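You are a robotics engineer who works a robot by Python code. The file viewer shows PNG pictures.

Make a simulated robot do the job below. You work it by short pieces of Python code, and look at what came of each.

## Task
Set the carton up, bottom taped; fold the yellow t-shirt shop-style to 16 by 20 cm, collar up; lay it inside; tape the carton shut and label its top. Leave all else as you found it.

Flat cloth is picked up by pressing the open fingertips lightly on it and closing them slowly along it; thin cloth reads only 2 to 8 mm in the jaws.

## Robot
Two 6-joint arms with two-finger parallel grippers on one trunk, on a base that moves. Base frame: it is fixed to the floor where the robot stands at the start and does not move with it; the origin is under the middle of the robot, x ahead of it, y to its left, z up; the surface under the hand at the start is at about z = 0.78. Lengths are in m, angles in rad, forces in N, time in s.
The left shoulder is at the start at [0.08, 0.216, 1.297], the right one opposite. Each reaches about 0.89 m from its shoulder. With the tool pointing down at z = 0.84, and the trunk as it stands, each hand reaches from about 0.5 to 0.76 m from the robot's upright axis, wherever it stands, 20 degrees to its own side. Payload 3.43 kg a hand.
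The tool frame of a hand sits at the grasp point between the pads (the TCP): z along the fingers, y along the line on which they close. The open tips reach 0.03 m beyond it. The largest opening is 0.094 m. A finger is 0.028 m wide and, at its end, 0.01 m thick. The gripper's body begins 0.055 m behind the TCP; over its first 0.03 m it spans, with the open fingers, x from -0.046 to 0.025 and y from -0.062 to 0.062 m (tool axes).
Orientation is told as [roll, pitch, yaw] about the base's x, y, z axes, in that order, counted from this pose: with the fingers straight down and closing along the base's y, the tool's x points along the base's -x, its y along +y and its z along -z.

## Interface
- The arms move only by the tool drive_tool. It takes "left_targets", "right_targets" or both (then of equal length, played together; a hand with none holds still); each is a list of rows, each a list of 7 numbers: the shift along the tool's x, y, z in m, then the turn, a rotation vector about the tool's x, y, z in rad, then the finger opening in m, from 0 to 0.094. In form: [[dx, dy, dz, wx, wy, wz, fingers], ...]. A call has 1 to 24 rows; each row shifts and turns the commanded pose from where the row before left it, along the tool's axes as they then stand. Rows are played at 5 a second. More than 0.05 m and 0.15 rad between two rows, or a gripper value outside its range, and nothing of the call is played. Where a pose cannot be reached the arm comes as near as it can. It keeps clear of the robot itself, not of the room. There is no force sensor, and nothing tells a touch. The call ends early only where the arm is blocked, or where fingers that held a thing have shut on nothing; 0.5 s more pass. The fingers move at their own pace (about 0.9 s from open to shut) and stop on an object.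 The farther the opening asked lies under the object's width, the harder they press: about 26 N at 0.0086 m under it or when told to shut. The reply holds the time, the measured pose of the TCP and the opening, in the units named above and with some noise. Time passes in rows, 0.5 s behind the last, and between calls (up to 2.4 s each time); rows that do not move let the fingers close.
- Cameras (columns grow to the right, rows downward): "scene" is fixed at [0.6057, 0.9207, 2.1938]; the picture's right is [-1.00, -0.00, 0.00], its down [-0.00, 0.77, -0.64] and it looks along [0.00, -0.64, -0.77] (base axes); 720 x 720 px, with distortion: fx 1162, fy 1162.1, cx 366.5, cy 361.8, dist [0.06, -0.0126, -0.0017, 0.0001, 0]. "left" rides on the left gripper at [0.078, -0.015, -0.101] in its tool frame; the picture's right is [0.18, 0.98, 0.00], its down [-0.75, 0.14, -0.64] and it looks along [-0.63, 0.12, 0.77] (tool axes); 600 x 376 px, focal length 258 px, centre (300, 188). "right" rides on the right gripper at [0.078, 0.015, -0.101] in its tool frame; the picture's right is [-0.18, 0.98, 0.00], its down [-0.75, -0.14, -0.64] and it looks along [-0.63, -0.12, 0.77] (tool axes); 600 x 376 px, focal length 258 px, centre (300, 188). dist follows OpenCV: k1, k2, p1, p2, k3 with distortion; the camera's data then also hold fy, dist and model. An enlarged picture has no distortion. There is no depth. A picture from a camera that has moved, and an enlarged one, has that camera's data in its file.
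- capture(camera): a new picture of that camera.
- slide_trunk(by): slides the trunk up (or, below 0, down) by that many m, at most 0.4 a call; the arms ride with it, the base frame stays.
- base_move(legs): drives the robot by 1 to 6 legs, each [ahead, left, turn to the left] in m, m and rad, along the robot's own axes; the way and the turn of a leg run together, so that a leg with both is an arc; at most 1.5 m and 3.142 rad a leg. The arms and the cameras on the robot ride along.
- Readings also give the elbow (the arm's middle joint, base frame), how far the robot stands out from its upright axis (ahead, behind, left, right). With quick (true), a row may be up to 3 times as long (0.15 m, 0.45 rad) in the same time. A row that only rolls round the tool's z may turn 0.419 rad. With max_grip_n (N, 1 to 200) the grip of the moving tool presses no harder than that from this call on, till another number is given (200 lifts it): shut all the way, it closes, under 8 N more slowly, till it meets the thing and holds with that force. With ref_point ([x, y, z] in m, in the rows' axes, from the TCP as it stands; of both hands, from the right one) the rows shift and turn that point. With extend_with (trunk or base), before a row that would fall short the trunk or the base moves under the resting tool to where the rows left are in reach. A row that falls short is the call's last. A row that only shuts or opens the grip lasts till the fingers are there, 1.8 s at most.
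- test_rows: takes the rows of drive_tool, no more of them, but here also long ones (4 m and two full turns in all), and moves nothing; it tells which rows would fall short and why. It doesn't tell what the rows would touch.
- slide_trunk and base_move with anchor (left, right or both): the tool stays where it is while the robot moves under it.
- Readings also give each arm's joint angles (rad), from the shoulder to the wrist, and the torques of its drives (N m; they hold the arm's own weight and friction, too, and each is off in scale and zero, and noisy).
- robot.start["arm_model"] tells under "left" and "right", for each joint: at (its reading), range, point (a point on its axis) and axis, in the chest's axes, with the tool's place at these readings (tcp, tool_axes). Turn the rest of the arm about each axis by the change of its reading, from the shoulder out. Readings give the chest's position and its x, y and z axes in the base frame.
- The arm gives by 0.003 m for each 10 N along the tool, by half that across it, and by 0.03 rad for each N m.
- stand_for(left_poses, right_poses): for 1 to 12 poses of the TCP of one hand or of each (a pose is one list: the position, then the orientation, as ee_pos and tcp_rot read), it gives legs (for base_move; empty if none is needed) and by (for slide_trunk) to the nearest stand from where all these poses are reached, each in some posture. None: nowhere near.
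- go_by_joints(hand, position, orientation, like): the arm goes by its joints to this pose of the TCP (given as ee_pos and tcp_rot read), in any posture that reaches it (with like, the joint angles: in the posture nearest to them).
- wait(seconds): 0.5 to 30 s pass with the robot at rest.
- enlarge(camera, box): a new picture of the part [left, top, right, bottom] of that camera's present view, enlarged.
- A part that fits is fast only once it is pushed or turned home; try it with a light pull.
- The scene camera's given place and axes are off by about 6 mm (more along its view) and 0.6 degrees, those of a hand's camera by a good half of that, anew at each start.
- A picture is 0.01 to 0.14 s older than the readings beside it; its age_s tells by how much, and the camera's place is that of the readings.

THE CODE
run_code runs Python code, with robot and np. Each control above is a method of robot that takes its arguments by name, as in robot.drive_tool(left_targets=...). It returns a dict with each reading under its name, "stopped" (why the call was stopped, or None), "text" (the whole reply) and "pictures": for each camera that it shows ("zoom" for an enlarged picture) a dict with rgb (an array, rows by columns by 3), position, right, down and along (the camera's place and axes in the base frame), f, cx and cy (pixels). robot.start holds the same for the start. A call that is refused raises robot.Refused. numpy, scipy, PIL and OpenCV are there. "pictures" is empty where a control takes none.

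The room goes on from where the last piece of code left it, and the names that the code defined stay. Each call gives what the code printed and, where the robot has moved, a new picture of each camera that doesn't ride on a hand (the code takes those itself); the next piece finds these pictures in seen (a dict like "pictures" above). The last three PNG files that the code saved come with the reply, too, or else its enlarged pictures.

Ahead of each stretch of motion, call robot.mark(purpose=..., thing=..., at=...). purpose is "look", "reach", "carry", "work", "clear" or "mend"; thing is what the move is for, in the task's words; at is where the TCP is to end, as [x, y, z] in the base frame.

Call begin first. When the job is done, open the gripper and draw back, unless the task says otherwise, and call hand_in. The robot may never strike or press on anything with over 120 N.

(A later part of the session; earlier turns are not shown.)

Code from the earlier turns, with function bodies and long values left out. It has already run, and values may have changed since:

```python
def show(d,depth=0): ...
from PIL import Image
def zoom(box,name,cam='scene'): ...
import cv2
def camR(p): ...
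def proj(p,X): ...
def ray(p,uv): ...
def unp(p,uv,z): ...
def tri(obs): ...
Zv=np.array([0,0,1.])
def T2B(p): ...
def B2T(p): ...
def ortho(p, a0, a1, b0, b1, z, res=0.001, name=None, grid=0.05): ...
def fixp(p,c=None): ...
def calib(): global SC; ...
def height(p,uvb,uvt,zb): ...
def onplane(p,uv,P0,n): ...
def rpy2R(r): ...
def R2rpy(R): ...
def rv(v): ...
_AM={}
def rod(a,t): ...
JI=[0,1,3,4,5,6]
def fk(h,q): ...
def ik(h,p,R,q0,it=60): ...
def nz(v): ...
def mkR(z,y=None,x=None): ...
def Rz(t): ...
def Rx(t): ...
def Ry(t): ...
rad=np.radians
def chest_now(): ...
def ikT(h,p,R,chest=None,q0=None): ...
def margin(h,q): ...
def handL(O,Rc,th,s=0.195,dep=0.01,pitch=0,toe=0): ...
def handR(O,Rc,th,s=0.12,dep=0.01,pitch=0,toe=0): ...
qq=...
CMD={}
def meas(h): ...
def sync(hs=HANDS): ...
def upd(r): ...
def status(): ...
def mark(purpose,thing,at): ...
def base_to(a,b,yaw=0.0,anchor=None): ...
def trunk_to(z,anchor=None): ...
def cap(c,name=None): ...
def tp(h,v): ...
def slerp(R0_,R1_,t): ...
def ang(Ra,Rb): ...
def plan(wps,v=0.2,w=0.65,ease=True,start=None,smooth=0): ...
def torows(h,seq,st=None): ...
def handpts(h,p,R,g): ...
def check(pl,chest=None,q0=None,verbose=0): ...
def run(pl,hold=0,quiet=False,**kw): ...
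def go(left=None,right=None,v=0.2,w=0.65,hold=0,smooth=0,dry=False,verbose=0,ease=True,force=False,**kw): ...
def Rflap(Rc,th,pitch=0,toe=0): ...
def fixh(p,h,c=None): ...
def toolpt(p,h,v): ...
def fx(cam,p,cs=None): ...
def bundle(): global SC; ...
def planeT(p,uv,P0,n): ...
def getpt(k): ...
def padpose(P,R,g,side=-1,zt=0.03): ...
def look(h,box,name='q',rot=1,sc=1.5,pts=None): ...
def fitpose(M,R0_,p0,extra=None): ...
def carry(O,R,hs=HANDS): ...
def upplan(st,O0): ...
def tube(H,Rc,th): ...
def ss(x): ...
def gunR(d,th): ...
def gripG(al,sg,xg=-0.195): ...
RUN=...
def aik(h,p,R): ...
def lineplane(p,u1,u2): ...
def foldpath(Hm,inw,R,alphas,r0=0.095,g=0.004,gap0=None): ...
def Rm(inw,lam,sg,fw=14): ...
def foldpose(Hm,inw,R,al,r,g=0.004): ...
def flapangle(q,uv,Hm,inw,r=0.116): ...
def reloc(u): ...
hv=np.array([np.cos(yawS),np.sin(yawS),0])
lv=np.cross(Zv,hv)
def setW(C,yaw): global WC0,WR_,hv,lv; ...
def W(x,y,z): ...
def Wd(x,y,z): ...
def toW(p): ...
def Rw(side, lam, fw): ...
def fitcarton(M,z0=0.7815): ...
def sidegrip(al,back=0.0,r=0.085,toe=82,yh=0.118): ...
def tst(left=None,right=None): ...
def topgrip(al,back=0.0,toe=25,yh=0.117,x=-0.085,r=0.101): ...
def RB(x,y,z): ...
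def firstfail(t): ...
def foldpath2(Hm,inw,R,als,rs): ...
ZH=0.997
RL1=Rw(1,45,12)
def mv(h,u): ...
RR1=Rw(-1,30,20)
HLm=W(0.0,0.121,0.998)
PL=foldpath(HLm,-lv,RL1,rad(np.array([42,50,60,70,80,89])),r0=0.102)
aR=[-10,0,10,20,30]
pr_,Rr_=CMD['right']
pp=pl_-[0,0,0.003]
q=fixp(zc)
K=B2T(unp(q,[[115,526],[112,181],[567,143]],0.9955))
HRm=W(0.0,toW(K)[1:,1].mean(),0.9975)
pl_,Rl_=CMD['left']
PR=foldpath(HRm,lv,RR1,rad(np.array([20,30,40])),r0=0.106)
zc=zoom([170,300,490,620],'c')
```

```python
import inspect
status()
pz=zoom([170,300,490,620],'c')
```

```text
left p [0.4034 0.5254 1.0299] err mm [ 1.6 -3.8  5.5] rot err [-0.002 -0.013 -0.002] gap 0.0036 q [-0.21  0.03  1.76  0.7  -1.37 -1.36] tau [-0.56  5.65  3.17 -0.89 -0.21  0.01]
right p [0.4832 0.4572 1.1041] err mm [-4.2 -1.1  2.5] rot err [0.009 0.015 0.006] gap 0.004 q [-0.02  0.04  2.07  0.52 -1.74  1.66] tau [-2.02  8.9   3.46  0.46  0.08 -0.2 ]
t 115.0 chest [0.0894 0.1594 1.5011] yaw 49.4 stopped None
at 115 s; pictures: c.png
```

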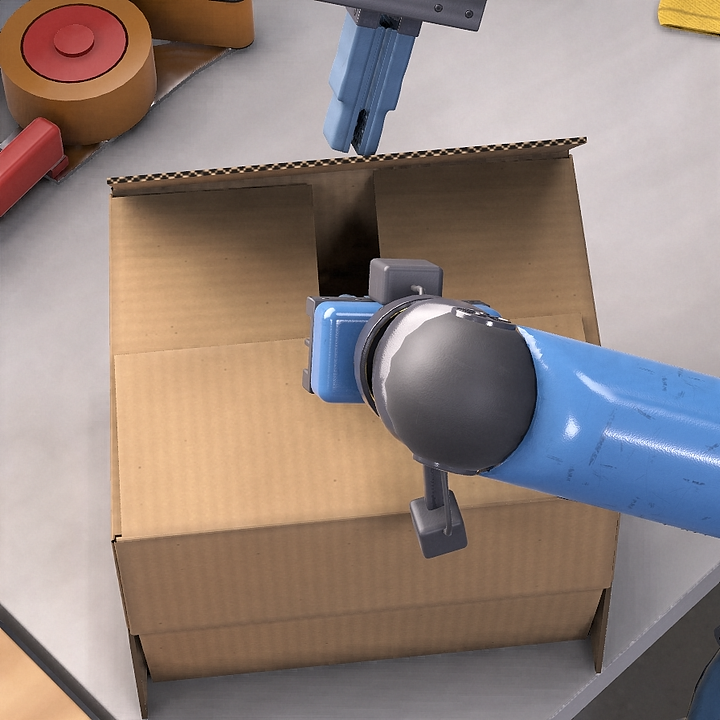

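```python
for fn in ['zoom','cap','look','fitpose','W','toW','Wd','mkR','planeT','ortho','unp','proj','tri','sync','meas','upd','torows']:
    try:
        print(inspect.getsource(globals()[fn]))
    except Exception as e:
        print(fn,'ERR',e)
for uv,z in [((114,539),0.998),((116,355),0.999),((111,197),0.997),((577,157),0.997),((583,316),0.999),((131,636),0.897),((611,588),0.897),((145,718),0.7815),((598,672),0.7815)]:
    P=B2T(unp(pz,uv,z)); print(uv,P,toW(P))
look('left'); look('right')
```

```text
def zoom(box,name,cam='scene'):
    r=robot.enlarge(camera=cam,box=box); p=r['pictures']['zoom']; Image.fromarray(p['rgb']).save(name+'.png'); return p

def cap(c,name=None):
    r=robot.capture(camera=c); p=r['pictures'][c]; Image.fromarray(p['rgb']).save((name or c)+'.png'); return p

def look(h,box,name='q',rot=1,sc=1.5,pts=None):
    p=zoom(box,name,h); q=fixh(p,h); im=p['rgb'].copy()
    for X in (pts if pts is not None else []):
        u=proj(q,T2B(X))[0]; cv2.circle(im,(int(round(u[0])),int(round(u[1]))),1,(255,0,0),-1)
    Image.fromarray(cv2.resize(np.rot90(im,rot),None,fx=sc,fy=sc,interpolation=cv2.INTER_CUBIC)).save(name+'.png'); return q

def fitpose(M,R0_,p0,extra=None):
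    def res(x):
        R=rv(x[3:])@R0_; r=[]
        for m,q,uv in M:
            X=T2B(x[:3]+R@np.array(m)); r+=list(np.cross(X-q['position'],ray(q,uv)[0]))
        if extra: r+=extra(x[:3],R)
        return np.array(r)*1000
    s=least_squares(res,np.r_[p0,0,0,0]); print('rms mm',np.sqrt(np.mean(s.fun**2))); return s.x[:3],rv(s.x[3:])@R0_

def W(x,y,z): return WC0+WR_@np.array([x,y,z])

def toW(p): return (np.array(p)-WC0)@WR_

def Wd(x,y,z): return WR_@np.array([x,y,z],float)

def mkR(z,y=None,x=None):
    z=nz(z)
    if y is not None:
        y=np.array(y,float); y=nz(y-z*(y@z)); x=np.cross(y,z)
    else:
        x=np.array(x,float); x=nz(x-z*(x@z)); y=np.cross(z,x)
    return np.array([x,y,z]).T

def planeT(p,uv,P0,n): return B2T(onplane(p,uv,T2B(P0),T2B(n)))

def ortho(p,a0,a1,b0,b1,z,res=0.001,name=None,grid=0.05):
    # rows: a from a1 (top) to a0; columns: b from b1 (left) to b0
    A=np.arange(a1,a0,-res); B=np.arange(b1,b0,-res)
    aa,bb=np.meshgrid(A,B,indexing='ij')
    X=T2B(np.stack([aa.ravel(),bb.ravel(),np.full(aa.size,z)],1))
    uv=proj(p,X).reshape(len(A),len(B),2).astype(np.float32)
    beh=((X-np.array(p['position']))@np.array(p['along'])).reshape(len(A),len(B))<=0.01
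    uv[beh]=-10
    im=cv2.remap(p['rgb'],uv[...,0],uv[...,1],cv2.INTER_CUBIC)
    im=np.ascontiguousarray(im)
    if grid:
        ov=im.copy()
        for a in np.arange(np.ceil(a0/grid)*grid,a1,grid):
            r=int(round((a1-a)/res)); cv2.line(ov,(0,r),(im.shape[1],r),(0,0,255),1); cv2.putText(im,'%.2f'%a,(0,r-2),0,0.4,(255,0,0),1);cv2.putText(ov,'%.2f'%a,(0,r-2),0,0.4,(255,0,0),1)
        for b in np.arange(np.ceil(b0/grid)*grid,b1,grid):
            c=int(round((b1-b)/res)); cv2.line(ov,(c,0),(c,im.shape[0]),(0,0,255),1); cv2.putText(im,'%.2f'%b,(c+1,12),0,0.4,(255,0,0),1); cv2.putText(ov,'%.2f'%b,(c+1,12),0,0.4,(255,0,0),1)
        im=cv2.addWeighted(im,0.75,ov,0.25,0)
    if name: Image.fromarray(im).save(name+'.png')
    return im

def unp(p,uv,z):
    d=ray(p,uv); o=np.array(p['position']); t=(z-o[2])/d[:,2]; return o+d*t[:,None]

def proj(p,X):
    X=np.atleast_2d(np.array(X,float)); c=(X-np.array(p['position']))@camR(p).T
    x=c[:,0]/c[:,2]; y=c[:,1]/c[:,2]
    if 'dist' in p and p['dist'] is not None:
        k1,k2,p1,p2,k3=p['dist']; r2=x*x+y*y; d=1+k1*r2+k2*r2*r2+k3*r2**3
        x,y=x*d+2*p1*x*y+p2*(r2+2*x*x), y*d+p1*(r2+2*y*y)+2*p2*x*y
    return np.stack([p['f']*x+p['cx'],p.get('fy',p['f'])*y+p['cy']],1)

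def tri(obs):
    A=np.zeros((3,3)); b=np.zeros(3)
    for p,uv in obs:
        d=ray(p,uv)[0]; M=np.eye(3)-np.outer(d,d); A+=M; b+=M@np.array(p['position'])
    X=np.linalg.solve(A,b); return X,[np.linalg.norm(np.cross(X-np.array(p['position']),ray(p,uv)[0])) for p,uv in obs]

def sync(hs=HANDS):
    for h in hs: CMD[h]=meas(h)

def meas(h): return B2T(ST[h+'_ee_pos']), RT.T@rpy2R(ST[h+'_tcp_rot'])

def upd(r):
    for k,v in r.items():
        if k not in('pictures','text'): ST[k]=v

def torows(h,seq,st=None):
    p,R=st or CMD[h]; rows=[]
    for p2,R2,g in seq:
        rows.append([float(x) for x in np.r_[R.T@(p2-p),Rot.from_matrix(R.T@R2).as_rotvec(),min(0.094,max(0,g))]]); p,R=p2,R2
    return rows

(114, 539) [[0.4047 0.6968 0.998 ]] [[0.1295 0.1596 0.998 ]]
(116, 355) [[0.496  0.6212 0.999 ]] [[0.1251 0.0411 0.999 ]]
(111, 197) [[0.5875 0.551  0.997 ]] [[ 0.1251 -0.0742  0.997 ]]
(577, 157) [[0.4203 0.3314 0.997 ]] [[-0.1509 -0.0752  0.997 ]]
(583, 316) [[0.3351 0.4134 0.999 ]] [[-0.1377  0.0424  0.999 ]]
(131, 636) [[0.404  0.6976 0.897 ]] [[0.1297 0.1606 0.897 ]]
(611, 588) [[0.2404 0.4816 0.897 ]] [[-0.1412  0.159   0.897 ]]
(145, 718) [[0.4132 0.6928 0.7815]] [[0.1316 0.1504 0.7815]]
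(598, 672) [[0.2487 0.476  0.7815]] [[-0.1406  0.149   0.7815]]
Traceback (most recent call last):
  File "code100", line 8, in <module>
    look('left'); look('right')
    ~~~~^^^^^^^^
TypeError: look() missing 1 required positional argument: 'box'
at 115 s; pictures: none, as the robot has not moved
```

```python
pl_=cap('left'); pr_=cap('right')
print('left TCP W',toW(meas('left')[0]),'right TCP W',toW(meas('right')[0]))
def tipc(h,p=None,R=None,g=0.004):
    if p is None: p,R=meas(h)
    return np.array([toW(p+R@np.array([x,y,0.03])) for x in(-0.014,0.014) for y in(-g/2-0.008,g/2+0.008)])
print(tipc('left')); print(tipc('right'))
HRm=W(-0.006,-0.0785,0.9975)
print(flapangle(pz,[(108,181),(586,139)],HRm,lv))
for al,p in zip([40,50,60,70,80,90],foldpath(HRm,lv,RR1,rad(np.array([40,50,60,70,80,90])),r0=0.100)):
    print(al,toW(p),tipc('right',p,RR1).round(3).tolist())
```

```text
left TCP W [-0.0073  0.0563  1.0299] right TCP W [-0.0128 -0.0485  1.1041]
[[-0.0135  0.0249  1.0167]
 [ 0.006   0.0256  1.021 ]
 [-0.01    0.0448  0.9974]
 [ 0.0095  0.0455  1.0016]]
[[-0.0109 -0.0459  1.0697]
 [ 0.0079 -0.0464  1.0765]
 [-0.015  -0.0214  1.0826]
 [ 0.0038 -0.0219  1.0894]]
[[36.7, -137.5], [36.0, -136.7]]
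40 [-0.0154 -0.042   1.097 ] [[-0.013, -0.04, 1.063], [0.005, -0.041, 1.069], [-0.017, -0.015, 1.075], [0.001, -0.016, 1.082]]
50 [-0.0154 -0.0295  1.0849] [[-0.013, -0.028, 1.05], [0.005, -0.028, 1.057], [-0.017, -0.003, 1.063], [0.001, -0.003, 1.07]]
60 [-0.0154 -0.0193  1.0707] [[-0.013, -0.017, 1.036], [0.005, -0.018, 1.043], [-0.017, 0.007, 1.049], [0.001, 0.007, 1.056]]
70 [-0.0154 -0.0129  1.0582] [[-0.013, -0.011, 1.024], [0.005, -0.011, 1.031], [-0.017, 0.014, 1.036], [0.001, 0.013, 1.043]]
80 [-0.0154 -0.0093  1.046 ] [[-0.013, -0.007, 1.012], [0.005, -0.008, 1.018], [-0.017, 0.017, 1.024], [0.001, 0.017, 1.031]]
90 [-0.0154 -0.008   1.0335] [[-0.013, -0.006, 0.999], [0.005, -0.007, 1.006], [-0.017, 0.019, 1.012], [0.001, 0.018, 1.018]]
at 115 s; pictures: left.png, right.png
```

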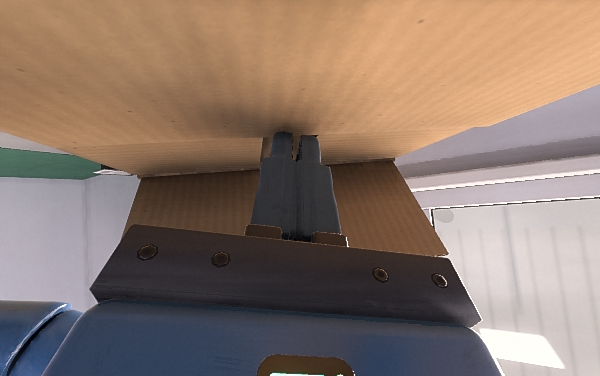

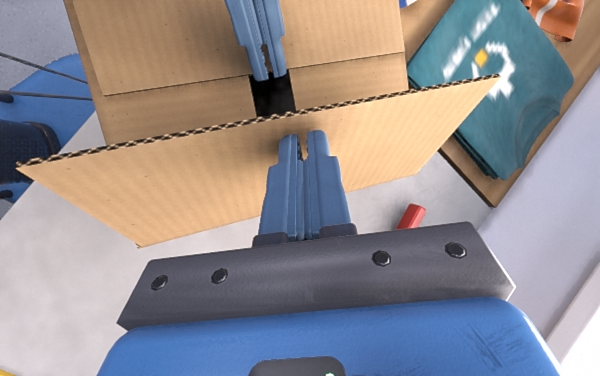

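```python
HLm=W(-0.006,0.1585,0.9975)
alsR=[47,57,66,71,76,82,88,90]
pr=foldpath(HRm,lv,RR1,rad(np.array(alsR)),r0=0.100)
# left: hold for first 3, then rise along the arc
pL=foldpath(HLm,-lv,RL1,rad(np.array([80,68,56,44,32])),r0=0.110)
c0=CMD['left'][0]
L=[(c0,RL1,None)]*3+[(p,RL1,None) for p in pL]
Rr=[(p,RR1,None) for p in pr]
for l,r_,a in zip(L,Rr,alsR): print(a,toW(l[0]).round(3),tipc('left',l[0],RL1)[[0,2],1:].round(3).tolist(),'| R',toW(r_[0]).round(3),'edge',np.round([-0.0785+0.118*np.sin(rad(a)),0.9975+0.118*np.cos(rad(a))],3))
pl=go(left=L,right=Rr,v=0.08,dry=True)
```

```text
47 [-0.005  0.06   1.024] [[0.029, 1.011], [0.049, 0.992]] | R [-0.015 -0.033  1.089] edge [0.008 1.078]
57 [-0.005  0.06   1.024] [[0.029, 1.011], [0.049, 0.992]] | R [-0.015 -0.022  1.075] edge [0.02  1.062]
66 [-0.005  0.06   1.024] [[0.029, 1.011], [0.049, 0.992]] | R [-0.015 -0.015  1.063] edge [0.029 1.045]
71 [-0.011  0.062  1.051] [[0.03, 1.037], [0.05, 1.018]] | R [-0.015 -0.013  1.057] edge [0.033 1.036]
76 [-0.011  0.068  1.073] [[0.037, 1.059], [0.057, 1.04]] | R [-0.015 -0.011  1.051] edge [0.036 1.026]
82 [-0.011  0.079  1.093] [[0.048, 1.079], [0.068, 1.06]] | R [-0.015 -0.009  1.044] edge [0.038 1.014]
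88 [-0.011  0.095  1.111] [[0.064, 1.098], [0.084, 1.078]] | R [-0.015 -0.008  1.036] edge [0.039 1.002]
90 [-0.011  0.118  1.129] [[0.087, 1.115], [0.107, 1.096]] | R [-0.015 -0.008  1.033] edge [0.039 0.998]
check left rows 13 ikerr 0.0000 margin 0.29 dq 0.05 handzmin 0.9914 armzmin 1.065 q [-0.04  0.06  2.04  0.75 -1.72 -1.26]
check right rows 13 ikerr 0.0000 margin 0.29 dq 0.05 handzmin 0.9983 armzmin 1.090 q [-0.15 -0.02  1.91  0.45 -1.49  1.66]
at 115 s; pictures: none, as the robot has not moved
```

```python
alsR=[46,53,56,60,68,78,86,90]
rsR=[0.100,0.100,0.100,0.099,0.099,0.098,0.098,0.098]
pr=foldpath(HRm,lv,RR1,rad(np.array(alsR)),r0=0.100)
pr=[p-lv*(0.100-r) for p,r in zip(pr,rsR)]
pL=foldpath(HLm,-lv,RL1,rad(np.array([80,68,56,46,38,32])),r0=0.110)
pL=[p+hv*0.004 for p in pL]
L=[(c0,RL1,None)]*2+[(p,RL1,None) for p in pL]
Rr=[(p,RR1,None) for p in pr]
mark('work','long bottom flap of the carton',pr[-1])
r=go(left=L,right=Rr,v=0.07)
pz=zoom([170,300,490,620],'c'); pr_=cap('right')
```

```text
check left rows 13 ikerr 0.0001 margin 0.29 dq 0.04 handzmin 0.9914 armzmin 1.065 q [-0.04  0.07  2.03  0.75 -1.72 -1.26]
check right rows 13 ikerr 0.0001 margin 0.29 dq 0.04 handzmin 0.9983 armzmin 1.090 q [-0.14 -0.02  1.91  0.46 -1.49  1.65]
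["left joints allow a turn about the tool's z of: [1.745, -4.189]", "right joints allow a turn about the tool's z of: [1.222, -4.538]"]
left p [0.3554 0.5587 1.1279] err mm [ 0.9 -4.3 -0.7] rot err [-0.002 -0.002  0.   ] gap 0.0041 q [-0.05  0.06  2.04  0.75 -1.71 -1.25] tau [-0.02 12.72  7.44  0.74  0.37  0.09]
right p [0.4458 0.4794 1.0371] err mm [-5.4  0.8  3.6] rot err [0.011 0.014 0.005] gap 0.004 q [-0.15 -0.03  1.92  0.47 -1.5   1.66] tau [-1.32  7.43  3.64 -0.03  0.03 -0.05]
t 118.0 chest [0.0896 0.1606 1.5011] yaw 49.4 stopped None
at 118 s; pictures: scene, c.png, right.png
```

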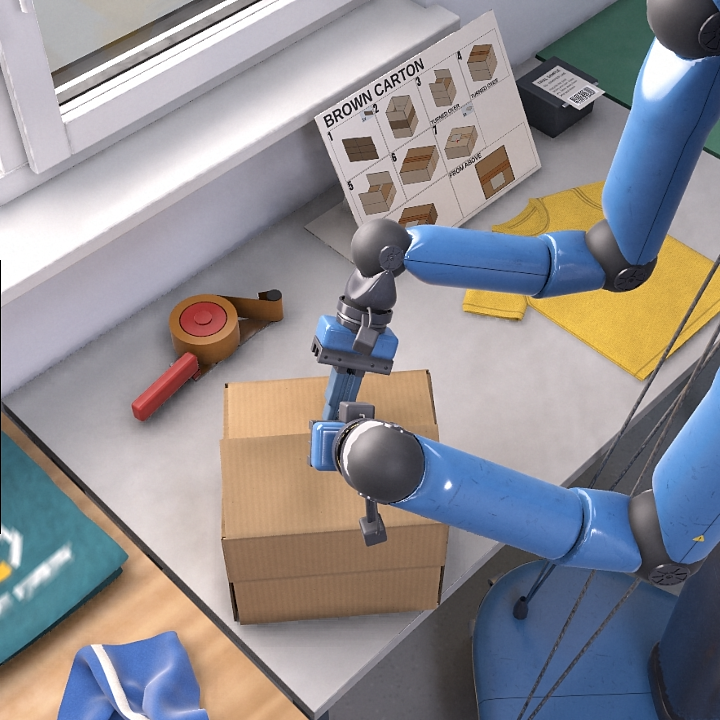

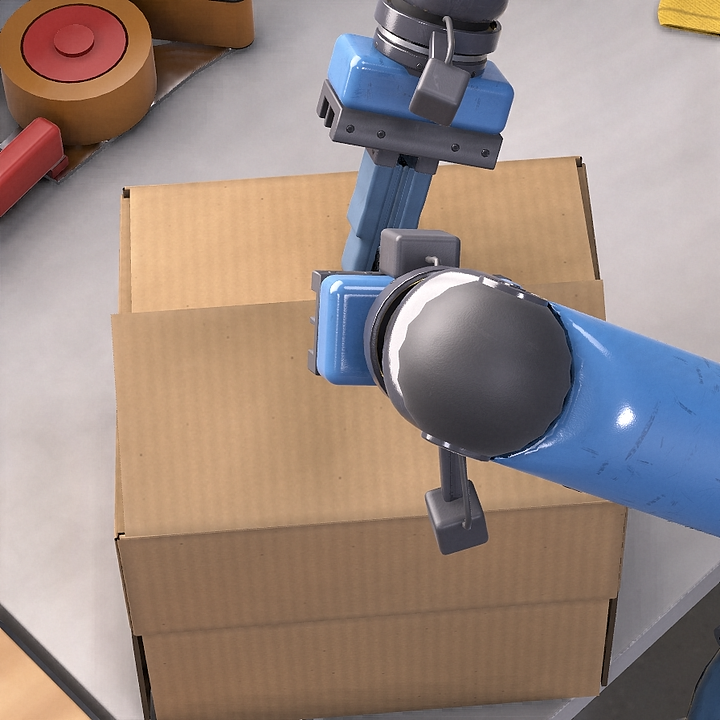

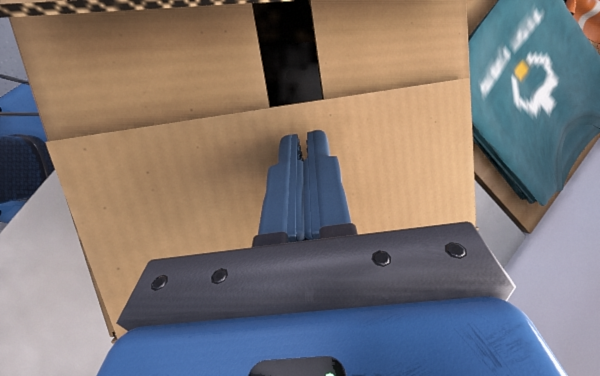

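```python
pg=zoom([125,275,295,445],'gun'); pc=zoom([310,10,550,250],'card'); pz=zoom([170,330,490,650],'c')
```

```text
at 118 s; pictures: gun.png, card.png, c.png
```

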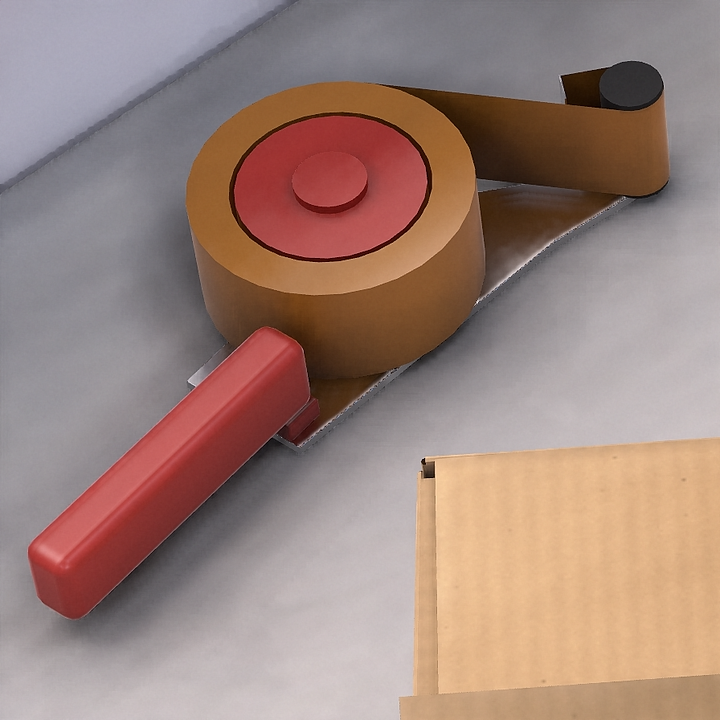

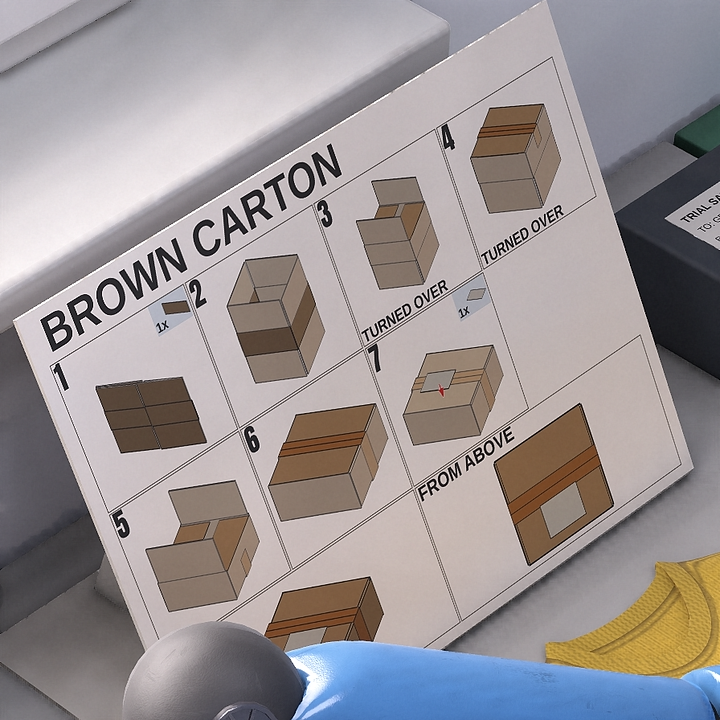

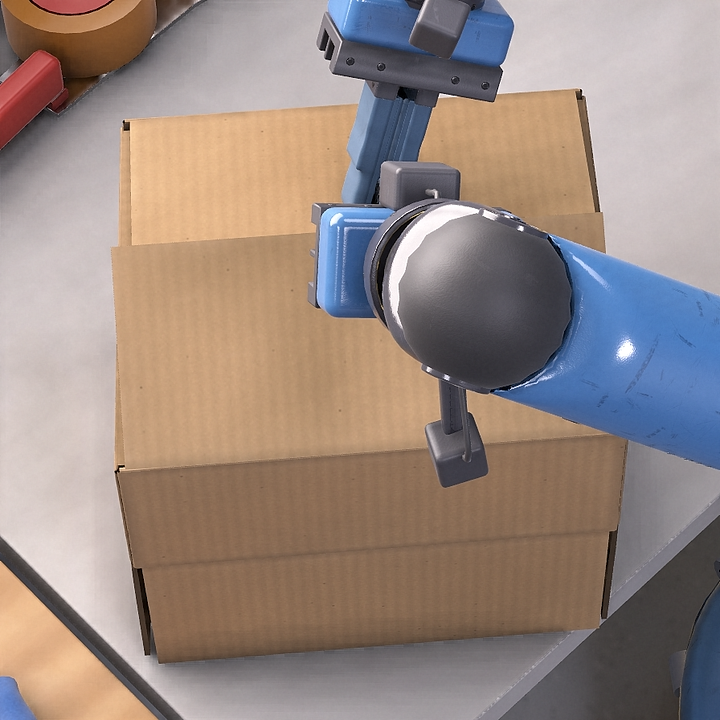

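```python
for uv,z in [((118,468),0.998),((126,123),0.998),((579,93),0.998),((626,440),0.998),((135,569),0.897),((618,529),0.897),((159,663),0.7815),((598,628),0.7815),((148,654),0.783),((605,618),0.783)]:
    P=B2T(unp(pz,uv,z))[0]; print(uv,P,toW(P))
print(flapangle(pz,[(112,247),(604,212)],W(-0.006,0.155,0.9975),-lv,r=0.118))
print(RUN if 'RUN' in globals() else None)
print(robot.start['text'][:3000])
```

```text
(118, 468) [0.4049 0.6938 0.998 ] [0.1273 0.1576 0.998 ]
(126, 123) [0.5846 0.5419 0.998 ] [ 0.1161 -0.0775  0.998 ]
(579, 93) [0.4171 0.333  0.998 ] [-0.1516 -0.0716  0.998 ]
(626, 440) [0.2313 0.4866 0.998 ] [-0.1427  0.1693  0.998 ]
(135, 569) [0.4022 0.6961 0.897 ] [0.1275 0.1611 0.897 ]
(618, 529) [0.2339 0.4826 0.897 ] [-0.1443  0.1648  0.897 ]
(159, 663) [0.4012 0.692  0.7815] [0.1236 0.1594 0.7815]
(598, 628) [0.2378 0.4872 0.7815] [-0.1383  0.1645  0.7815]
(148, 654) [0.4096 0.6933 0.783 ] [0.1298 0.1536 0.783 ]
(605, 618) [0.2391 0.48   0.783 ] [-0.1433  0.1591  0.783 ]
[[40.2, 66.4], [33.5, 73.4]]
[(-0.012, -0.045, 88), (-0.012, 0, 85), (0, 0.012, 80), (0.08, 0.012, 75), (0.18, 0.012, 55), (0.272, 0.012, 42), (0.284, 0, 35), (0.284, -0.05, 35), (0.284, -0.05, 62)]
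t: 0.0
left_ee_pos: [0.6099, 0.194, 0.8917]
left_tcp_rot: [0.0, 0.002, 0.0]
left_finger_gap: 0.094
left_joint angles: [-0.042, 0.557, 0.0, 1.41, 0.0, -1.969, 0.04]
left_joint torques: [-0.35, 23.3, -1.58, 7.15, 0.0, 0.03, 0.06]
left_elbow: [0.303, 0.206, 1.009]
right_ee_pos: [0.5877, -0.2542, 0.8915]
right_tcp_rot: [0.0, 0.0, 0.0]
right_finger_gap: 0.094
right_joint angles: [0.075, 0.497, 0.0, 1.511, 0.0, -2.007, -0.075]
right_joint torques: [-0.73, 16.62, -2.01, 4.35, -0.27, -0.23, -0.12]
right_elbow: [0.285, -0.231, 0.996]
trunk travel left (down, up): [-0.628, 0.212]
robot x, y, heading: [-0.0009, 0.0017, 0.002]
stands out: [0.66, 0.33, 0.3, 0.32]
chest position: [0.0004, -0.0, 1.2965]
chest axes: [[1.0, 0.0, -0.0003], [0.0, 1.0, 0.0], [0.0003, 0.0, 1.0]]
at 118 s; pictures: none, as the robot has not moved
```

```python
C_=W(-0.0127,0.0435,0); setW(C_,np.arctan2(hv[1],hv[0])-rad(1.8)); print(WC0,np.degrees(np.arctan2(hv[1],hv[0])))
c,Rc=chest_now(); print('chest W',toW(c))
print(_AM['right']['rng'])
ZT=0.999; LH=0.136
def gunpose(s,h,th,y=0.0):  # roller centre: s from far wall toward robot, h above top
    return W(LH-s,y,ZT+h),gunR(-hv,rad(th))
def tcp_from_gun(P,Rg,G): return P+Rg@G[0],Rg@G[1]
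RUN2=[(-0.04,-0.045,90),(-0.012,-0.045,90),(-0.012,0,88),(0,0.012,85),(0.08,0.012,78),(0.15,0.012,70),(0.21,0.012,55),(0.272,0.012,42),(0.284,0,38),(0.284,-0.05,38),(0.284,-0.05,62)]
def evalrun(chest,G,q0,pr=False):
    q=np.array(q0,float); we=0; mm=9; out=[]
    for s,h,th in RUN2:
        p,R=tcp_from_gun(*gunpose(s,h,th),G)
        q,e,P=ikT('right',p,R,chest,q); we=max(we,e); mm=min(mm,margin('right',q)); out.append(q[JI].copy())
        if pr: print((s,h,th),np.round(q[JI],2),'e%.3f'%e,'elb',toW(P[2]).round(2),'wr',toW(P[4]).round(2))
    return we,mm
for sg in (1,-1):
    G=gripG(0,sg,-0.183)
    for dx,dy in [(0,0),(-0.04,0),(-0.04,-0.06),(-0.07,0),(-0.07,-0.06),(-0.04,0.06)]:
        row=[]
        for z in (1.3,1.4,1.5):
            ch=c+Wd(dx,dy,0); best=None
            for q0 in ([0,0.3,0,1.5,1.5,-1.5,0],[0,0.3,0,1.5,1.5,-1.5,2],[0,0.3,0,1.5,1.5,-1.5,-2]):
                we,mm=evalrun([ch[0],ch[1],z,rad(49.4)],G,q0)
                if best is None or (round(we,3),-mm)<(round(best[0],3),-best[1]): best=(we,mm)
            row.append('%.3f/%.2f'%best)
        print(sg,dx,dy,row)
```

```text
[0.4103 0.5133 0.    ] 50.72825903201952
chest W [-0.4761  0.025   1.5011]
[[-1.8675  1.8675]
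 [-1.1519  2.1642]
 [ 0.      0.    ]
 [ 0.0349  2.5656]
 [-2.8623  2.8623]
 [-2.0071  2.0071]
 [-3.002   3.002 ]]
1 0 0 ['0.083/0.00', '0.000/0.06', '0.026/0.00']
1 -0.04 0 ['0.045/0.00', '0.019/0.13', '0.056/0.36']
1 -0.04 -0.06 ['0.043/0.00', '0.020/0.15', '0.057/0.42']
1 -0.07 0 ['0.017/0.00', '0.045/0.20', '0.083/0.34']
1 -0.07 -0.06 ['0.018/0.00', '0.046/0.21', '0.082/0.35']
1 -0.04 0.06 ['0.028/0.00', '0.023/0.04', '0.061/0.03']
-1 0 0 ['0.082/0.00', '0.000/0.06', '0.027/0.23']
-1 -0.04 0 ['0.045/0.00', '0.020/0.14', '0.059/0.30']
-1 -0.04 -0.06 ['0.043/0.00', '0.021/0.15', '0.060/0.30']
-1 -0.07 0 ['0.016/0.00', '0.045/0.20', '0.083/0.30']
-1 -0.07 -0.06 ['0.017/0.00', '0.046/0.21', '0.083/0.30']
-1 -0.04 0.06 ['0.028/0.00', '0.023/0.04', '0.064/0.03']
at 118 s; pictures: none, as the robot has not moved
```

```python
RUN2=[(-0.024,-0.047,90),(-0.012,-0.047,90),(-0.012,0,88),(0,0.012,85),(0.08,0.012,78),(0.15,0.012,70),(0.21,0.012,55),(0.272,0.012,42),(0.284,0,38),(0.284,-0.05,38),(0.284,-0.05,62)]
def Rhold(fw,lat=0,cam=1): # leaning forward by fw; jaws across the seam
    return mkR(Wd(np.tan(rad(fw)),-np.tan(rad(lat)),-1),y=cam*lv)
def holdpose(x,y,R,g,z=ZT):
    C=np.array([[a,b,0.03] for a in(-0.014,0.014) for b in(-g/2-0.005,g/2+0.005)])@R.T
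    k=C[:,2]<C[:,2].min()+0.004; return W(x,y,z)-C[k].mean(0)
G=gripG(0,1,-0.183)
res=[]
for dx in (0,-0.03,-0.06,-0.09):
  for dy in (0.06,0,-0.06,-0.12):
    for yw in (35,50,65):
      for z in (1.3,1.35,1.4,1.45):
        ch=c+Wd(dx,dy,0); chest=[ch[0],ch[1],z,rad(yw)]
        we,mm=evalrun(chest,G,[0,0.3,0,1.5,1.5,-1.5,0])
        if we>0.002: continue
        R=Rhold(45); p=holdpose(-0.10,0,R,0.04)
        q,e,P=ikT('left',p,R,chest,[-0.5,0.2,0,1.9,0.3,-1.2,0])
        res.append((dx,dy,yw,z,round(mm,2),round(e,3),round(margin('left',q),2),round(q[0],2),ch[:2].round(2)))
for x in res: print(x)
```

```text
(0, 0, 35, 1.35, np.float64(0.05), np.float64(0.0), np.float64(0.06), np.float64(-0.92), array([0.09, 0.16]))
(0, 0, 50, 1.4, np.float64(0.06), np.float64(0.0), np.float64(0.3), np.float64(-1.04), array([0.09, 0.16]))
(0, 0, 50, 1.45, np.float64(0.2), np.float64(0.0), np.float64(0.41), np.float64(-1.04), array([0.09, 0.16]))
(0, -0.06, 50, 1.4, np.float64(0.07), np.float64(0.0), np.float64(0.17), np.float64(-0.91), array([0.14, 0.12]))
(0, -0.06, 50, 1.45, np.float64(0.21), np.float64(0.0), np.float64(0.29), np.float64(-0.91), array([0.14, 0.12]))
(0, -0.06, 65, 1.45, np.float64(0.13), np.float64(0.0), np.float64(0.41), np.float64(-1.03), array([0.14, 0.12]))
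(0, -0.12, 35, 1.3, np.float64(0.02), np.float64(0.149), np.float64(0.0), np.float64(-0.55), array([0.18, 0.08]))
(0, -0.12, 50, 1.4, np.float64(0.12), np.float64(0.0), np.float64(0.07), np.float64(-0.7), array([0.18, 0.08]))
(0, -0.12, 50, 1.45, np.float64(0.26), np.float64(0.0), np.float64(0.21), np.float64(-0.7), array([0.18, 0.08]))
(0, -0.12, 65, 1.4, np.float64(0.01), np.float64(0.0), np.float64(0.19), np.float64(-0.85), array([0.18, 0.08]))
(0, -0.12, 65, 1.45, np.float64(0.16), np.float64(0.0), np.float64(0.32), np.float64(-0.85), array([0.18, 0.08]))
(-0.03, 0.06, 50, 1.35, np.float64(0.02), np.float64(0.0), np.float64(0.23), np.float64(-1.05), array([0.02, 0.18]))
(-0.03, 0.06, 50, 1.4, np.float64(0.01), np.float64(0.0), np.float64(0.36), np.float64(-1.05), array([0.02, 0.18]))
(-0.03, 0, 50, 1.4, np.float64(0.11), np.float64(0.0), np.float64(0.34), np.float64(-0.95), array([0.07, 0.14]))
(-0.03, 0, 65, 1.4, np.float64(0.03), np.float64(0.0), np.float64(0.46), np.float64(-1.09), array([0.07, 0.14]))
(-0.03, 0, 65, 1.45, np.float64(0.06), np.float64(0.0), np.float64(0.59), np.float64(-1.09), array([0.07, 0.14]))
(-0.03, -0.06, 50, 1.35, np.float64(0.0), np.float64(0.0), np.float64(0.11), np.float64(-0.81), array([0.12, 0.1 ]))
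(-0.03, -0.06, 50, 1.4, np.float64(0.12), np.float64(0.0), np.float64(0.22), np.float64(-0.81), array([0.12, 0.1 ]))
(-0.03, -0.06, 65, 1.4, np.float64(0.02), np.float64(0.0), np.float64(0.35), np.float64(-0.96), array([0.12, 0.1 ]))
(-0.03, -0.06, 65, 1.45, np.float64(0.17), np.float64(0.0), np.float64(0.47), np.float64(-0.96), array([0.12, 0.1 ]))
(-0.03, -0.12, 50, 1.35, np.float64(0.05), np.float64(0.0), np.float64(0.01), np.float64(-0.61), array([0.16, 0.06]))
(-0.03, -0.12, 50, 1.4, np.float64(0.17), np.float64(0.0), np.float64(0.12), np.float64(-0.61), array([0.16, 0.06]))
(-0.03, -0.12, 65, 1.4, np.float64(0.05), np.float64(0.0), np.float64(0.26), np.float64(-0.78), array([0.16, 0.06]))
(-0.03, -0.12, 65, 1.45, np.float64(0.2), np.float64(0.0), np.float64(0.38), np.float64(-0.78), array([0.16, 0.06]))
(-0.06, 0, 65, 1.4, np.float64(0.07), np.float64(0.0), np.float64(0.5), np.float64(-1.03), array([0.05, 0.11]))
(-0.06, 0, 65, 1.45, np.float64(0.14), np.float64(0.0), np.float64(0.64), np.float64(-1.03), array([0.05, 0.11]))
(-0.06, -0.06, 65, 1.4, np.float64(0.07), np.float64(0.0), np.float64(0.42), np.float64(-0.9), array([0.1 , 0.08]))
(-0.06, -0.06, 65, 1.45, np.float64(0.21), np.float64(0.0), np.float64(0.53), np.float64(-0.9), array([0.1 , 0.08]))
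(-0.06, -0.12, 50, 1.3, np.float64(0.01), np.float64(0.007), np.float64(0.0), np.float64(-0.53), array([0.14, 0.04]))
(-0.06, -0.12, 65, 1.4, np.float64(0.1), np.float64(0.0), np.float64(0.33), np.float64(-0.73), array([0.14, 0.04]))
(-0.06, -0.12, 65, 1.45, np.float64(0.24), np.float64(0.0), np.float64(0.44), np.float64(-0.73), array([0.14, 0.04]))
(-0.09, 0, 65, 1.35, np.float64(0.01), np.float64(0.0), np.float64(0.4), np.float64(-0.98), array([0.03, 0.09]))
(-0.09, 0, 65, 1.4, np.float64(0.13), np.float64(0.0), np.float64(0.54), np.float64(-0.98), array([0.03, 0.09]))
(-0.09, -0.06, 65, 1.35, np.float64(0.0), np.float64(0.0), np.float64(0.4), np.float64(-0.84), array([0.08, 0.05]))
(-0.09, -0.06, 65, 1.4, np.float64(0.12), np.float64(0.0), np.float64(0.49), np.float64(-0.84), array([0.08, 0.05]))
(-0.09, -0.12, 65, 1.35, np.float64(0.04), np.float64(0.0), np.float64(0.31), np.float64(-0.69), array([0.13, 0.01]))
at 118 s; pictures: none, as the robot has not moved
```

```python
Pg0=np.array([0.798,0.304,0.81]); xg0=nz([0.197,-0.98,0]); Rg0=np.array([xg0,np.cross(Zv,xg0),Zv]).T
for al in (0,-20,-30):
  G=gripG(rad(al),1,-0.19); G=(G[0]+np.array([0,0,0.009]),G[1])
  pf,Rf=tcp_from_gun(Pg0,Rg0,G)
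  for (a,b,yw) in [(0.089,0.16,49.4),(0.09,0.12,60),(0.09,0.08,65),(0.09,0.08,55),(0.06,0.1,65)]:
    zs=[]
    for z in np.arange(1.15,1.46,0.025):
        q,e,P=ikT('right',pf,Rf,[a,b,z,rad(yw)],[0,0.5,0,1,0,-1.5,2])
        if e<0.001 and margin('right',q)>0.1: zs.append(round(z,3)); qq=q
    zr=[]
    for z in np.arange(1.25,1.51,0.025):
        we,mm=evalrun([a,b,z,rad(yw)],G,[0,0.3,0,1.5,1.5,-1.5,0])
        if we<0.001 and mm>0.05: zr.append((round(z,3),round(mm,2)))
    print(al,(a,b,yw),toW([a,b,0])[:2].round(2),'fetch z',(zs[0],zs[-1],qq[JI].round(1)) if zs else None,'run',[(float(x),float(y)) for x,y in zr])
```

```text
0 (0.089, 0.16, 49.4) [-0.48  0.03] fetch z (np.float64(1.15), np.float64(1.25), array([ 0.2,  1. ,  0.4,  0. , -1.4,  2.1])) run [(1.425, 0.11), (1.45, 0.18), (1.475, 0.26)]
0 (0.09, 0.12, 60) [-0.51 -0.  ] fetch z (np.float64(1.15), np.float64(1.275), array([ 0.3,  1. ,  0.4, -0. , -1.4,  2.1])) run [(1.425, 0.1), (1.45, 0.17), (1.475, 0.25)]
0 (0.09, 0.08, 65) [-0.54 -0.03] fetch z (np.float64(1.15), np.float64(1.25), array([ 0.4,  1.1,  0.3, -0. , -1.4,  2.1])) run [(1.425, 0.12), (1.45, 0.19)]
0 (0.09, 0.08, 55) [-0.54 -0.03] fetch z None run [(1.375, 0.05)]
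0 (0.06, 0.1, 65) [-0.54  0.01] fetch z (np.float64(1.15), np.float64(1.225), array([ 0.4,  1.2,  0.3, -0. , -1.4,  2.1])) run [(1.4, 0.06), (1.425, 0.13), (1.45, 0.19)]
-20 (0.089, 0.16, 49.4) [-0.48  0.03] fetch z (np.float64(1.15), np.float64(1.3), array([ 0.3,  0.9,  0.5,  0.3, -1.3,  1.9])) run [(1.325, 0.07), (1.35, 0.13), (1.375, 0.15), (1.4, 0.13)]
-20 (0.09, 0.12, 60) [-0.51 -0.  ] fetch z (np.float64(1.15), np.float64(1.325), array([ 0.4,  0.9,  0.5,  0.3, -1.2,  1.9])) run [(1.325, 0.05), (1.35, 0.11), (1.375, 0.18), (1.4, 0.17)]
-20 (0.09, 0.08, 65) [-0.54 -0.03] fetch z (np.float64(1.15), np.float64(1.3), array([ 0.5,  0.9,  0.5,  0.3, -1.3,  1.9])) run [(1.325, 0.08), (1.35, 0.14), (1.375, 0.21)]
-20 (0.09, 0.08, 55) [-0.54 -0.03] fetch z (np.float64(1.15), np.float64(1.25), array([ 0.3,  1.1,  0.3,  0.3, -1.2,  2. ])) run [(1.275, 0.05), (1.3, 0.11)]
-20 (0.06, 0.1, 65) [-0.54  0.01] fetch z (np.float64(1.15), np.float64(1.275), array([ 0.5,  0.9,  0.5,  0.3, -1.3,  1.9])) run [(1.325, 0.09), (1.35, 0.12), (1.375, 0.09)]
-30 (0.089, 0.16, 49.4) [-0.48  0.03] fetch z (np.float64(1.15), np.float64(1.325), array([ 0.3,  0.9,  0.3,  0.6, -1.1,  1.7])) run [(1.275, 0.05), (1.3, 0.11), (1.325, 0.16), (1.35, 0.13), (1.375, 0.1)]
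-30 (0.09, 0.12, 60) [-0.51 -0.  ] fetch z (np.float64(1.15), np.float64(1.325), array([ 0.5,  0.8,  0.6,  0.5, -1.2,  1.8])) run [(1.3, 0.09), (1.325, 0.16), (1.35, 0.17), (1.375, 0.14)]
-30 (0.09, 0.08, 65) [-0.54 -0.03] fetch z (np.float64(1.15), np.float64(1.325), array([ 0.5,  0.9,  0.4,  0.5, -1.1,  1.8])) run [(1.275, 0.07), (1.3, 0.13), (1.325, 0.19), (1.35, 0.23)]
-30 (0.09, 0.08, 55) [-0.54 -0.03] fetch z (np.float64(1.15), np.float64(1.25), array([ 0.3,  0.9,  0.5,  0.5, -1.3,  1.9])) run [(1.25, 0.12), (1.275, 0.17)]
-30 (0.06, 0.1, 65) [-0.54  0.01] fetch z (np.float64(1.15), np.float64(1.3), array([ 0.6,  1. ,  0.3,  0.5, -1.1,  1.7])) run [(1.275, 0.08), (1.3, 0.13), (1.325, 0.11), (1.35, 0.08)]
at 118 s; pictures: none, as the robot has not moved
```

```python
ps=fixp(cap('scene')); pq=fixh(cap('right'),'right'); pq2=zoom([380,100,600,376],'rz','right')
print(B2T(ps['position']),B2T(pq['position']))
def az_line(p,uv):
    d=B2T(ray(p,uv)[0]); o=B2T(p['position']); return o,d
for uv in [(100,240),(100,215),(100,195),(100,160),(100,340),(100,300)]:
    o,d=az_line(ps,uv); print(uv,[ (a,round(o[2]+(a-o[0])*d[2]/d[0],3)) for a in (0.8,0.85,0.9,0.95)])
```

```text
[-0.2444  1.0771  2.1941] [0.4089 0.4676 1.1606]
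(100, 240) [(0.8, np.float64(1.134)), (0.85, np.float64(1.083)), (0.9, np.float64(1.032)), (0.95, np.float64(0.981))]
(100, 215) [(0.8, np.float64(1.172)), (0.85, np.float64(1.124)), (0.9, np.float64(1.075)), (0.95, np.float64(1.026))]
(100, 195) [(0.8, np.float64(1.202)), (0.85, np.float64(1.155)), (0.9, np.float64(1.108)), (0.95, np.float64(1.06))]
(100, 160) [(0.8, np.float64(1.253)), (0.85, np.float64(1.208)), (0.9, np.float64(1.163)), (0.95, np.float64(1.118))]
(100, 340) [(0.8, np.float64(0.964)), (0.85, np.float64(0.905)), (0.9, np.float64(0.846)), (0.95, np.float64(0.787))]
(100, 300) [(0.8, np.float64(1.035)), (0.85, np.float64(0.979)), (0.9, np.float64(0.924)), (0.95, np.float64(0.869))]
at 118 s; pictures: scene.png, right.png, rz.png
```

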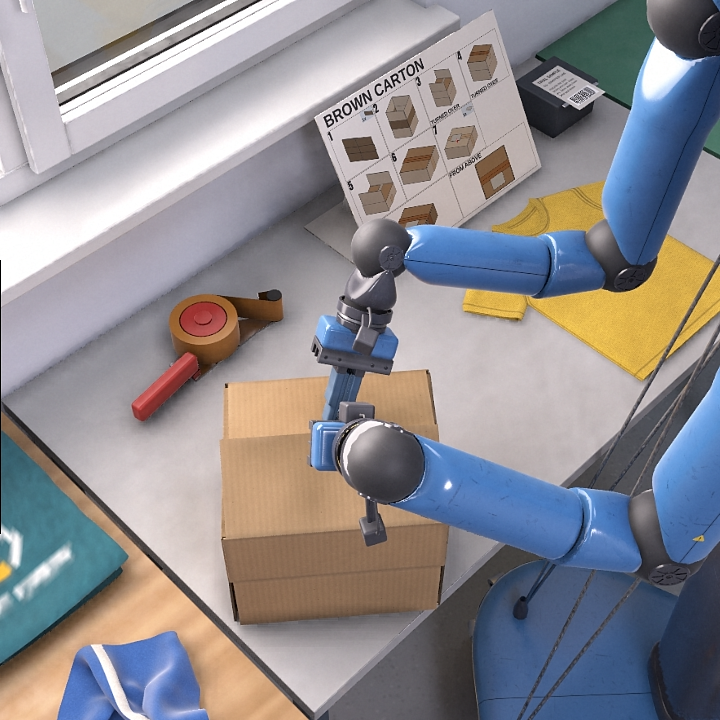

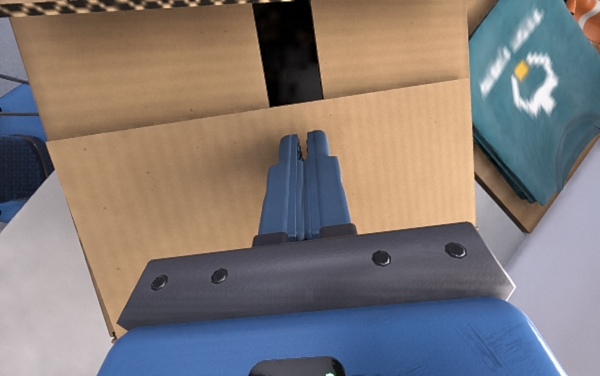

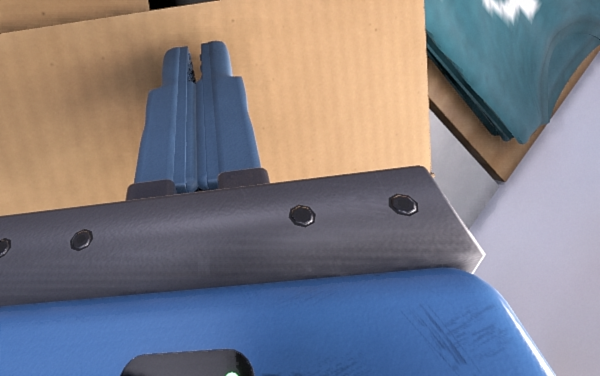

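```python
pold=dict(pq); pold['position']=np.array(pq['position'])+T2B(np.array([0.4832,0.4572,1.1041]))-T2B(np.array([0.4458,0.4794,1.0371]))
def az_int(p1,uv1,p2,uv2):
    o1,d1=az_line(p1,uv1); o2,d2=az_line(p2,uv2)
    t=np.linalg.solve(np.array([[d1[0],-d2[0]],[d1[2],-d2[2]]]),[o2[0]-o1[0],o2[2]-o1[2]]); return (o1+d1*t[0]).round(3)
for u1 in [(100,243),(100,218)]:
    for u2 in [(600,150),(484,280),(600,190),(515,290),(600,262)]:
        print(u1,u2,az_int(ps,u1,pold,u2))
print('wall', az_int(ps,(100,338),pold,(560,115)))
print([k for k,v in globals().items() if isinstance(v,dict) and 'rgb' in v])
```

```text
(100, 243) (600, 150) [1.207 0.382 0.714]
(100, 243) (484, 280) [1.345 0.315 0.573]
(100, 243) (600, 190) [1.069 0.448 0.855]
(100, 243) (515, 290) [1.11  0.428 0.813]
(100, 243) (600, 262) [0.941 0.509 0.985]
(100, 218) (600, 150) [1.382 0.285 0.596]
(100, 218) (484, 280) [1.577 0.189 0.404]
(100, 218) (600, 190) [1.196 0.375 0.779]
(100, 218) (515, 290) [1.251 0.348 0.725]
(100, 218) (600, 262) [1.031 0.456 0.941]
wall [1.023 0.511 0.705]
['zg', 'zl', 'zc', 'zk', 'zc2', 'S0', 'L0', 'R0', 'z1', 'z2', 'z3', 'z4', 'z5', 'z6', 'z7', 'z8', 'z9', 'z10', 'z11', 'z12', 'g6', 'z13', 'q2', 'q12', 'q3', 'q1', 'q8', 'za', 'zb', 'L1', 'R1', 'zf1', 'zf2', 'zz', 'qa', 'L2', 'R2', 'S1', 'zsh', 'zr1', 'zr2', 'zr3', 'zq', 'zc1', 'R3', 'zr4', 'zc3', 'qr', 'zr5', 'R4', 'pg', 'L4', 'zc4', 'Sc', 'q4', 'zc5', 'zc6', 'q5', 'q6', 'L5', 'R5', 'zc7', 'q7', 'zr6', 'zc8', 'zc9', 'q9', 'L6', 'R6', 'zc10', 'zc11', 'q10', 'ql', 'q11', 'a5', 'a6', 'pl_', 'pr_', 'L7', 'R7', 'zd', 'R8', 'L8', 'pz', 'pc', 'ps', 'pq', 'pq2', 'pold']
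at 118 s; pictures: none, as the robot has not moved
```

```python
names=['L0','R0','L1','R1','L2','R2','R3','R4','L4','L5','R5','L6','R6','L7','R7','R8']
ims=[cv2.putText(cv2.resize(np.ascontiguousarray(globals()[n]['rgb']),(400,250)),n,(5,20),0,0.7,(255,0,0),2) for n in names]
Image.fromarray(np.vstack([np.hstack(ims[i:i+4]) for i in range(0,16,4)])).save('m.png')
```

```text
at 118 s; pictures: m.png
```

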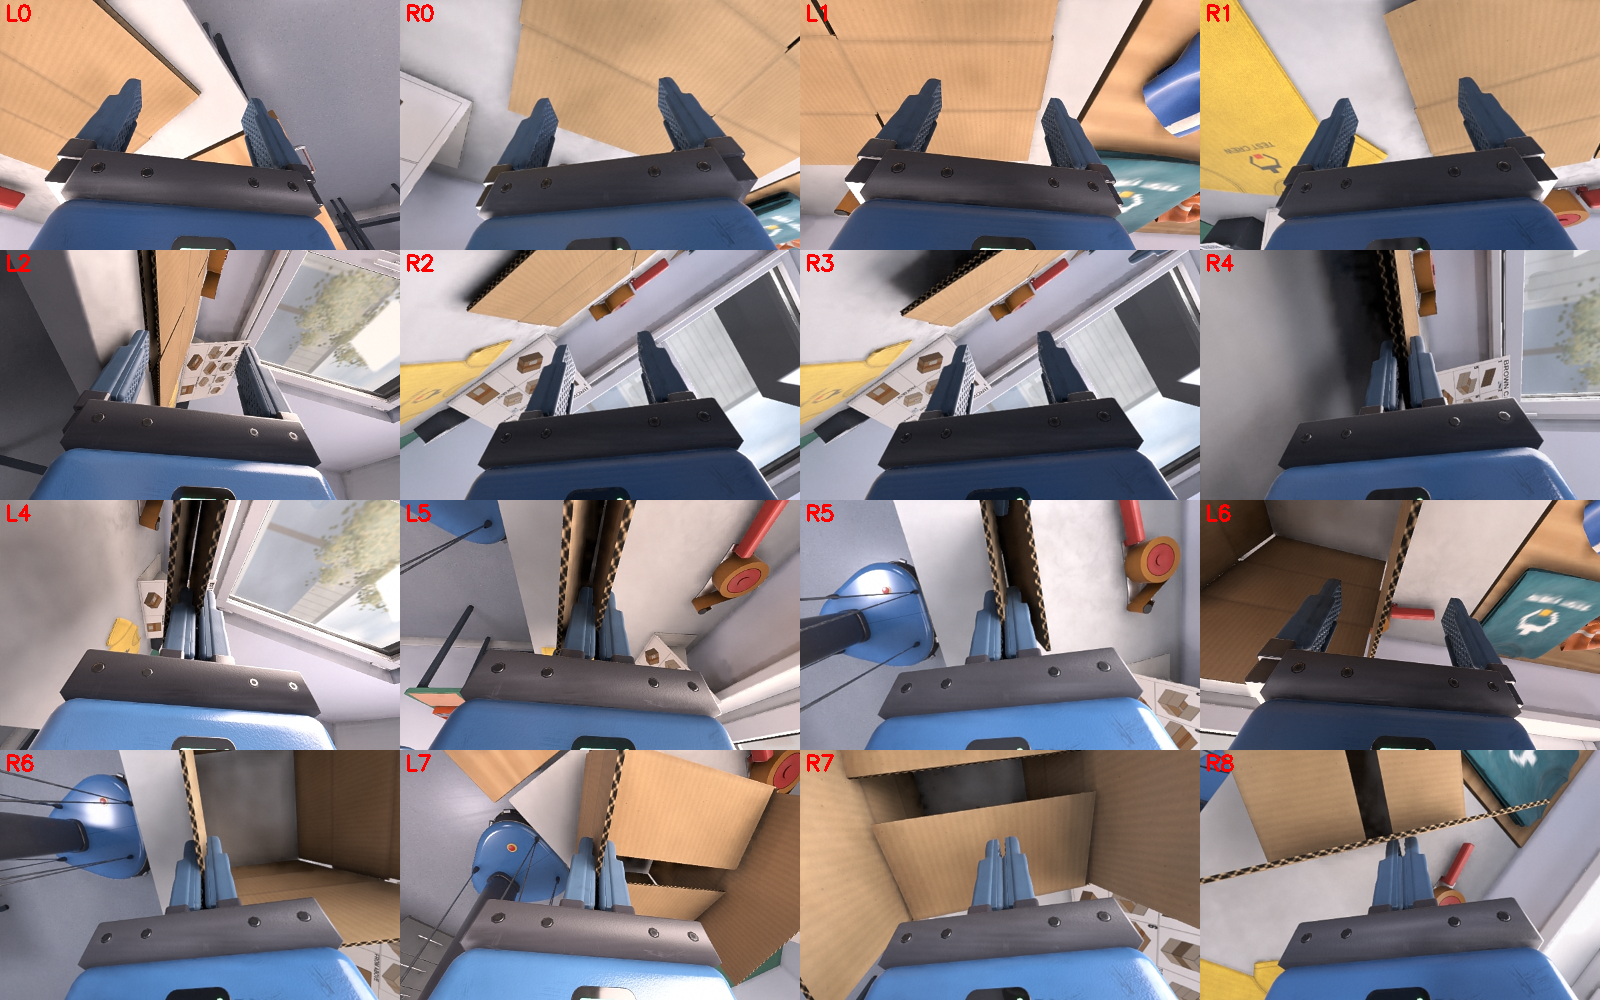

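```python
o,d=az_line(ps,(100,243)); 
ims=[]
for n,h in [('R8','right'),('R4','right'),('L6','left'),('R2','right')]:
    p=fixh(globals()[n],h); im=cv2.resize(p['rgb'],None,fx=1.3,fy=1.3)
    for a,col in [(0.85,(255,0,0)),(0.90,(0,200,0)),(0.95,(0,0,255))]:
        z=o[2]+(a-o[0])*d[2]/d[0]
        X=T2B(np.array([[a,b,z] for b in np.arange(-0.1,1.0,0.03)])); ok=(X-p['position'])@np.array(p['along'])>0.03
        for u in proj(p,X[ok])*1.3: cv2.circle(im,(int(u[0]),int(u[1])),2,col,-1)
    ims.append(im)
Image.fromarray(np.vstack([np.hstack(ims[:2]),np.hstack(ims[2:])])).save('m.png')
```

```text
at 118 s; pictures: m.png
```

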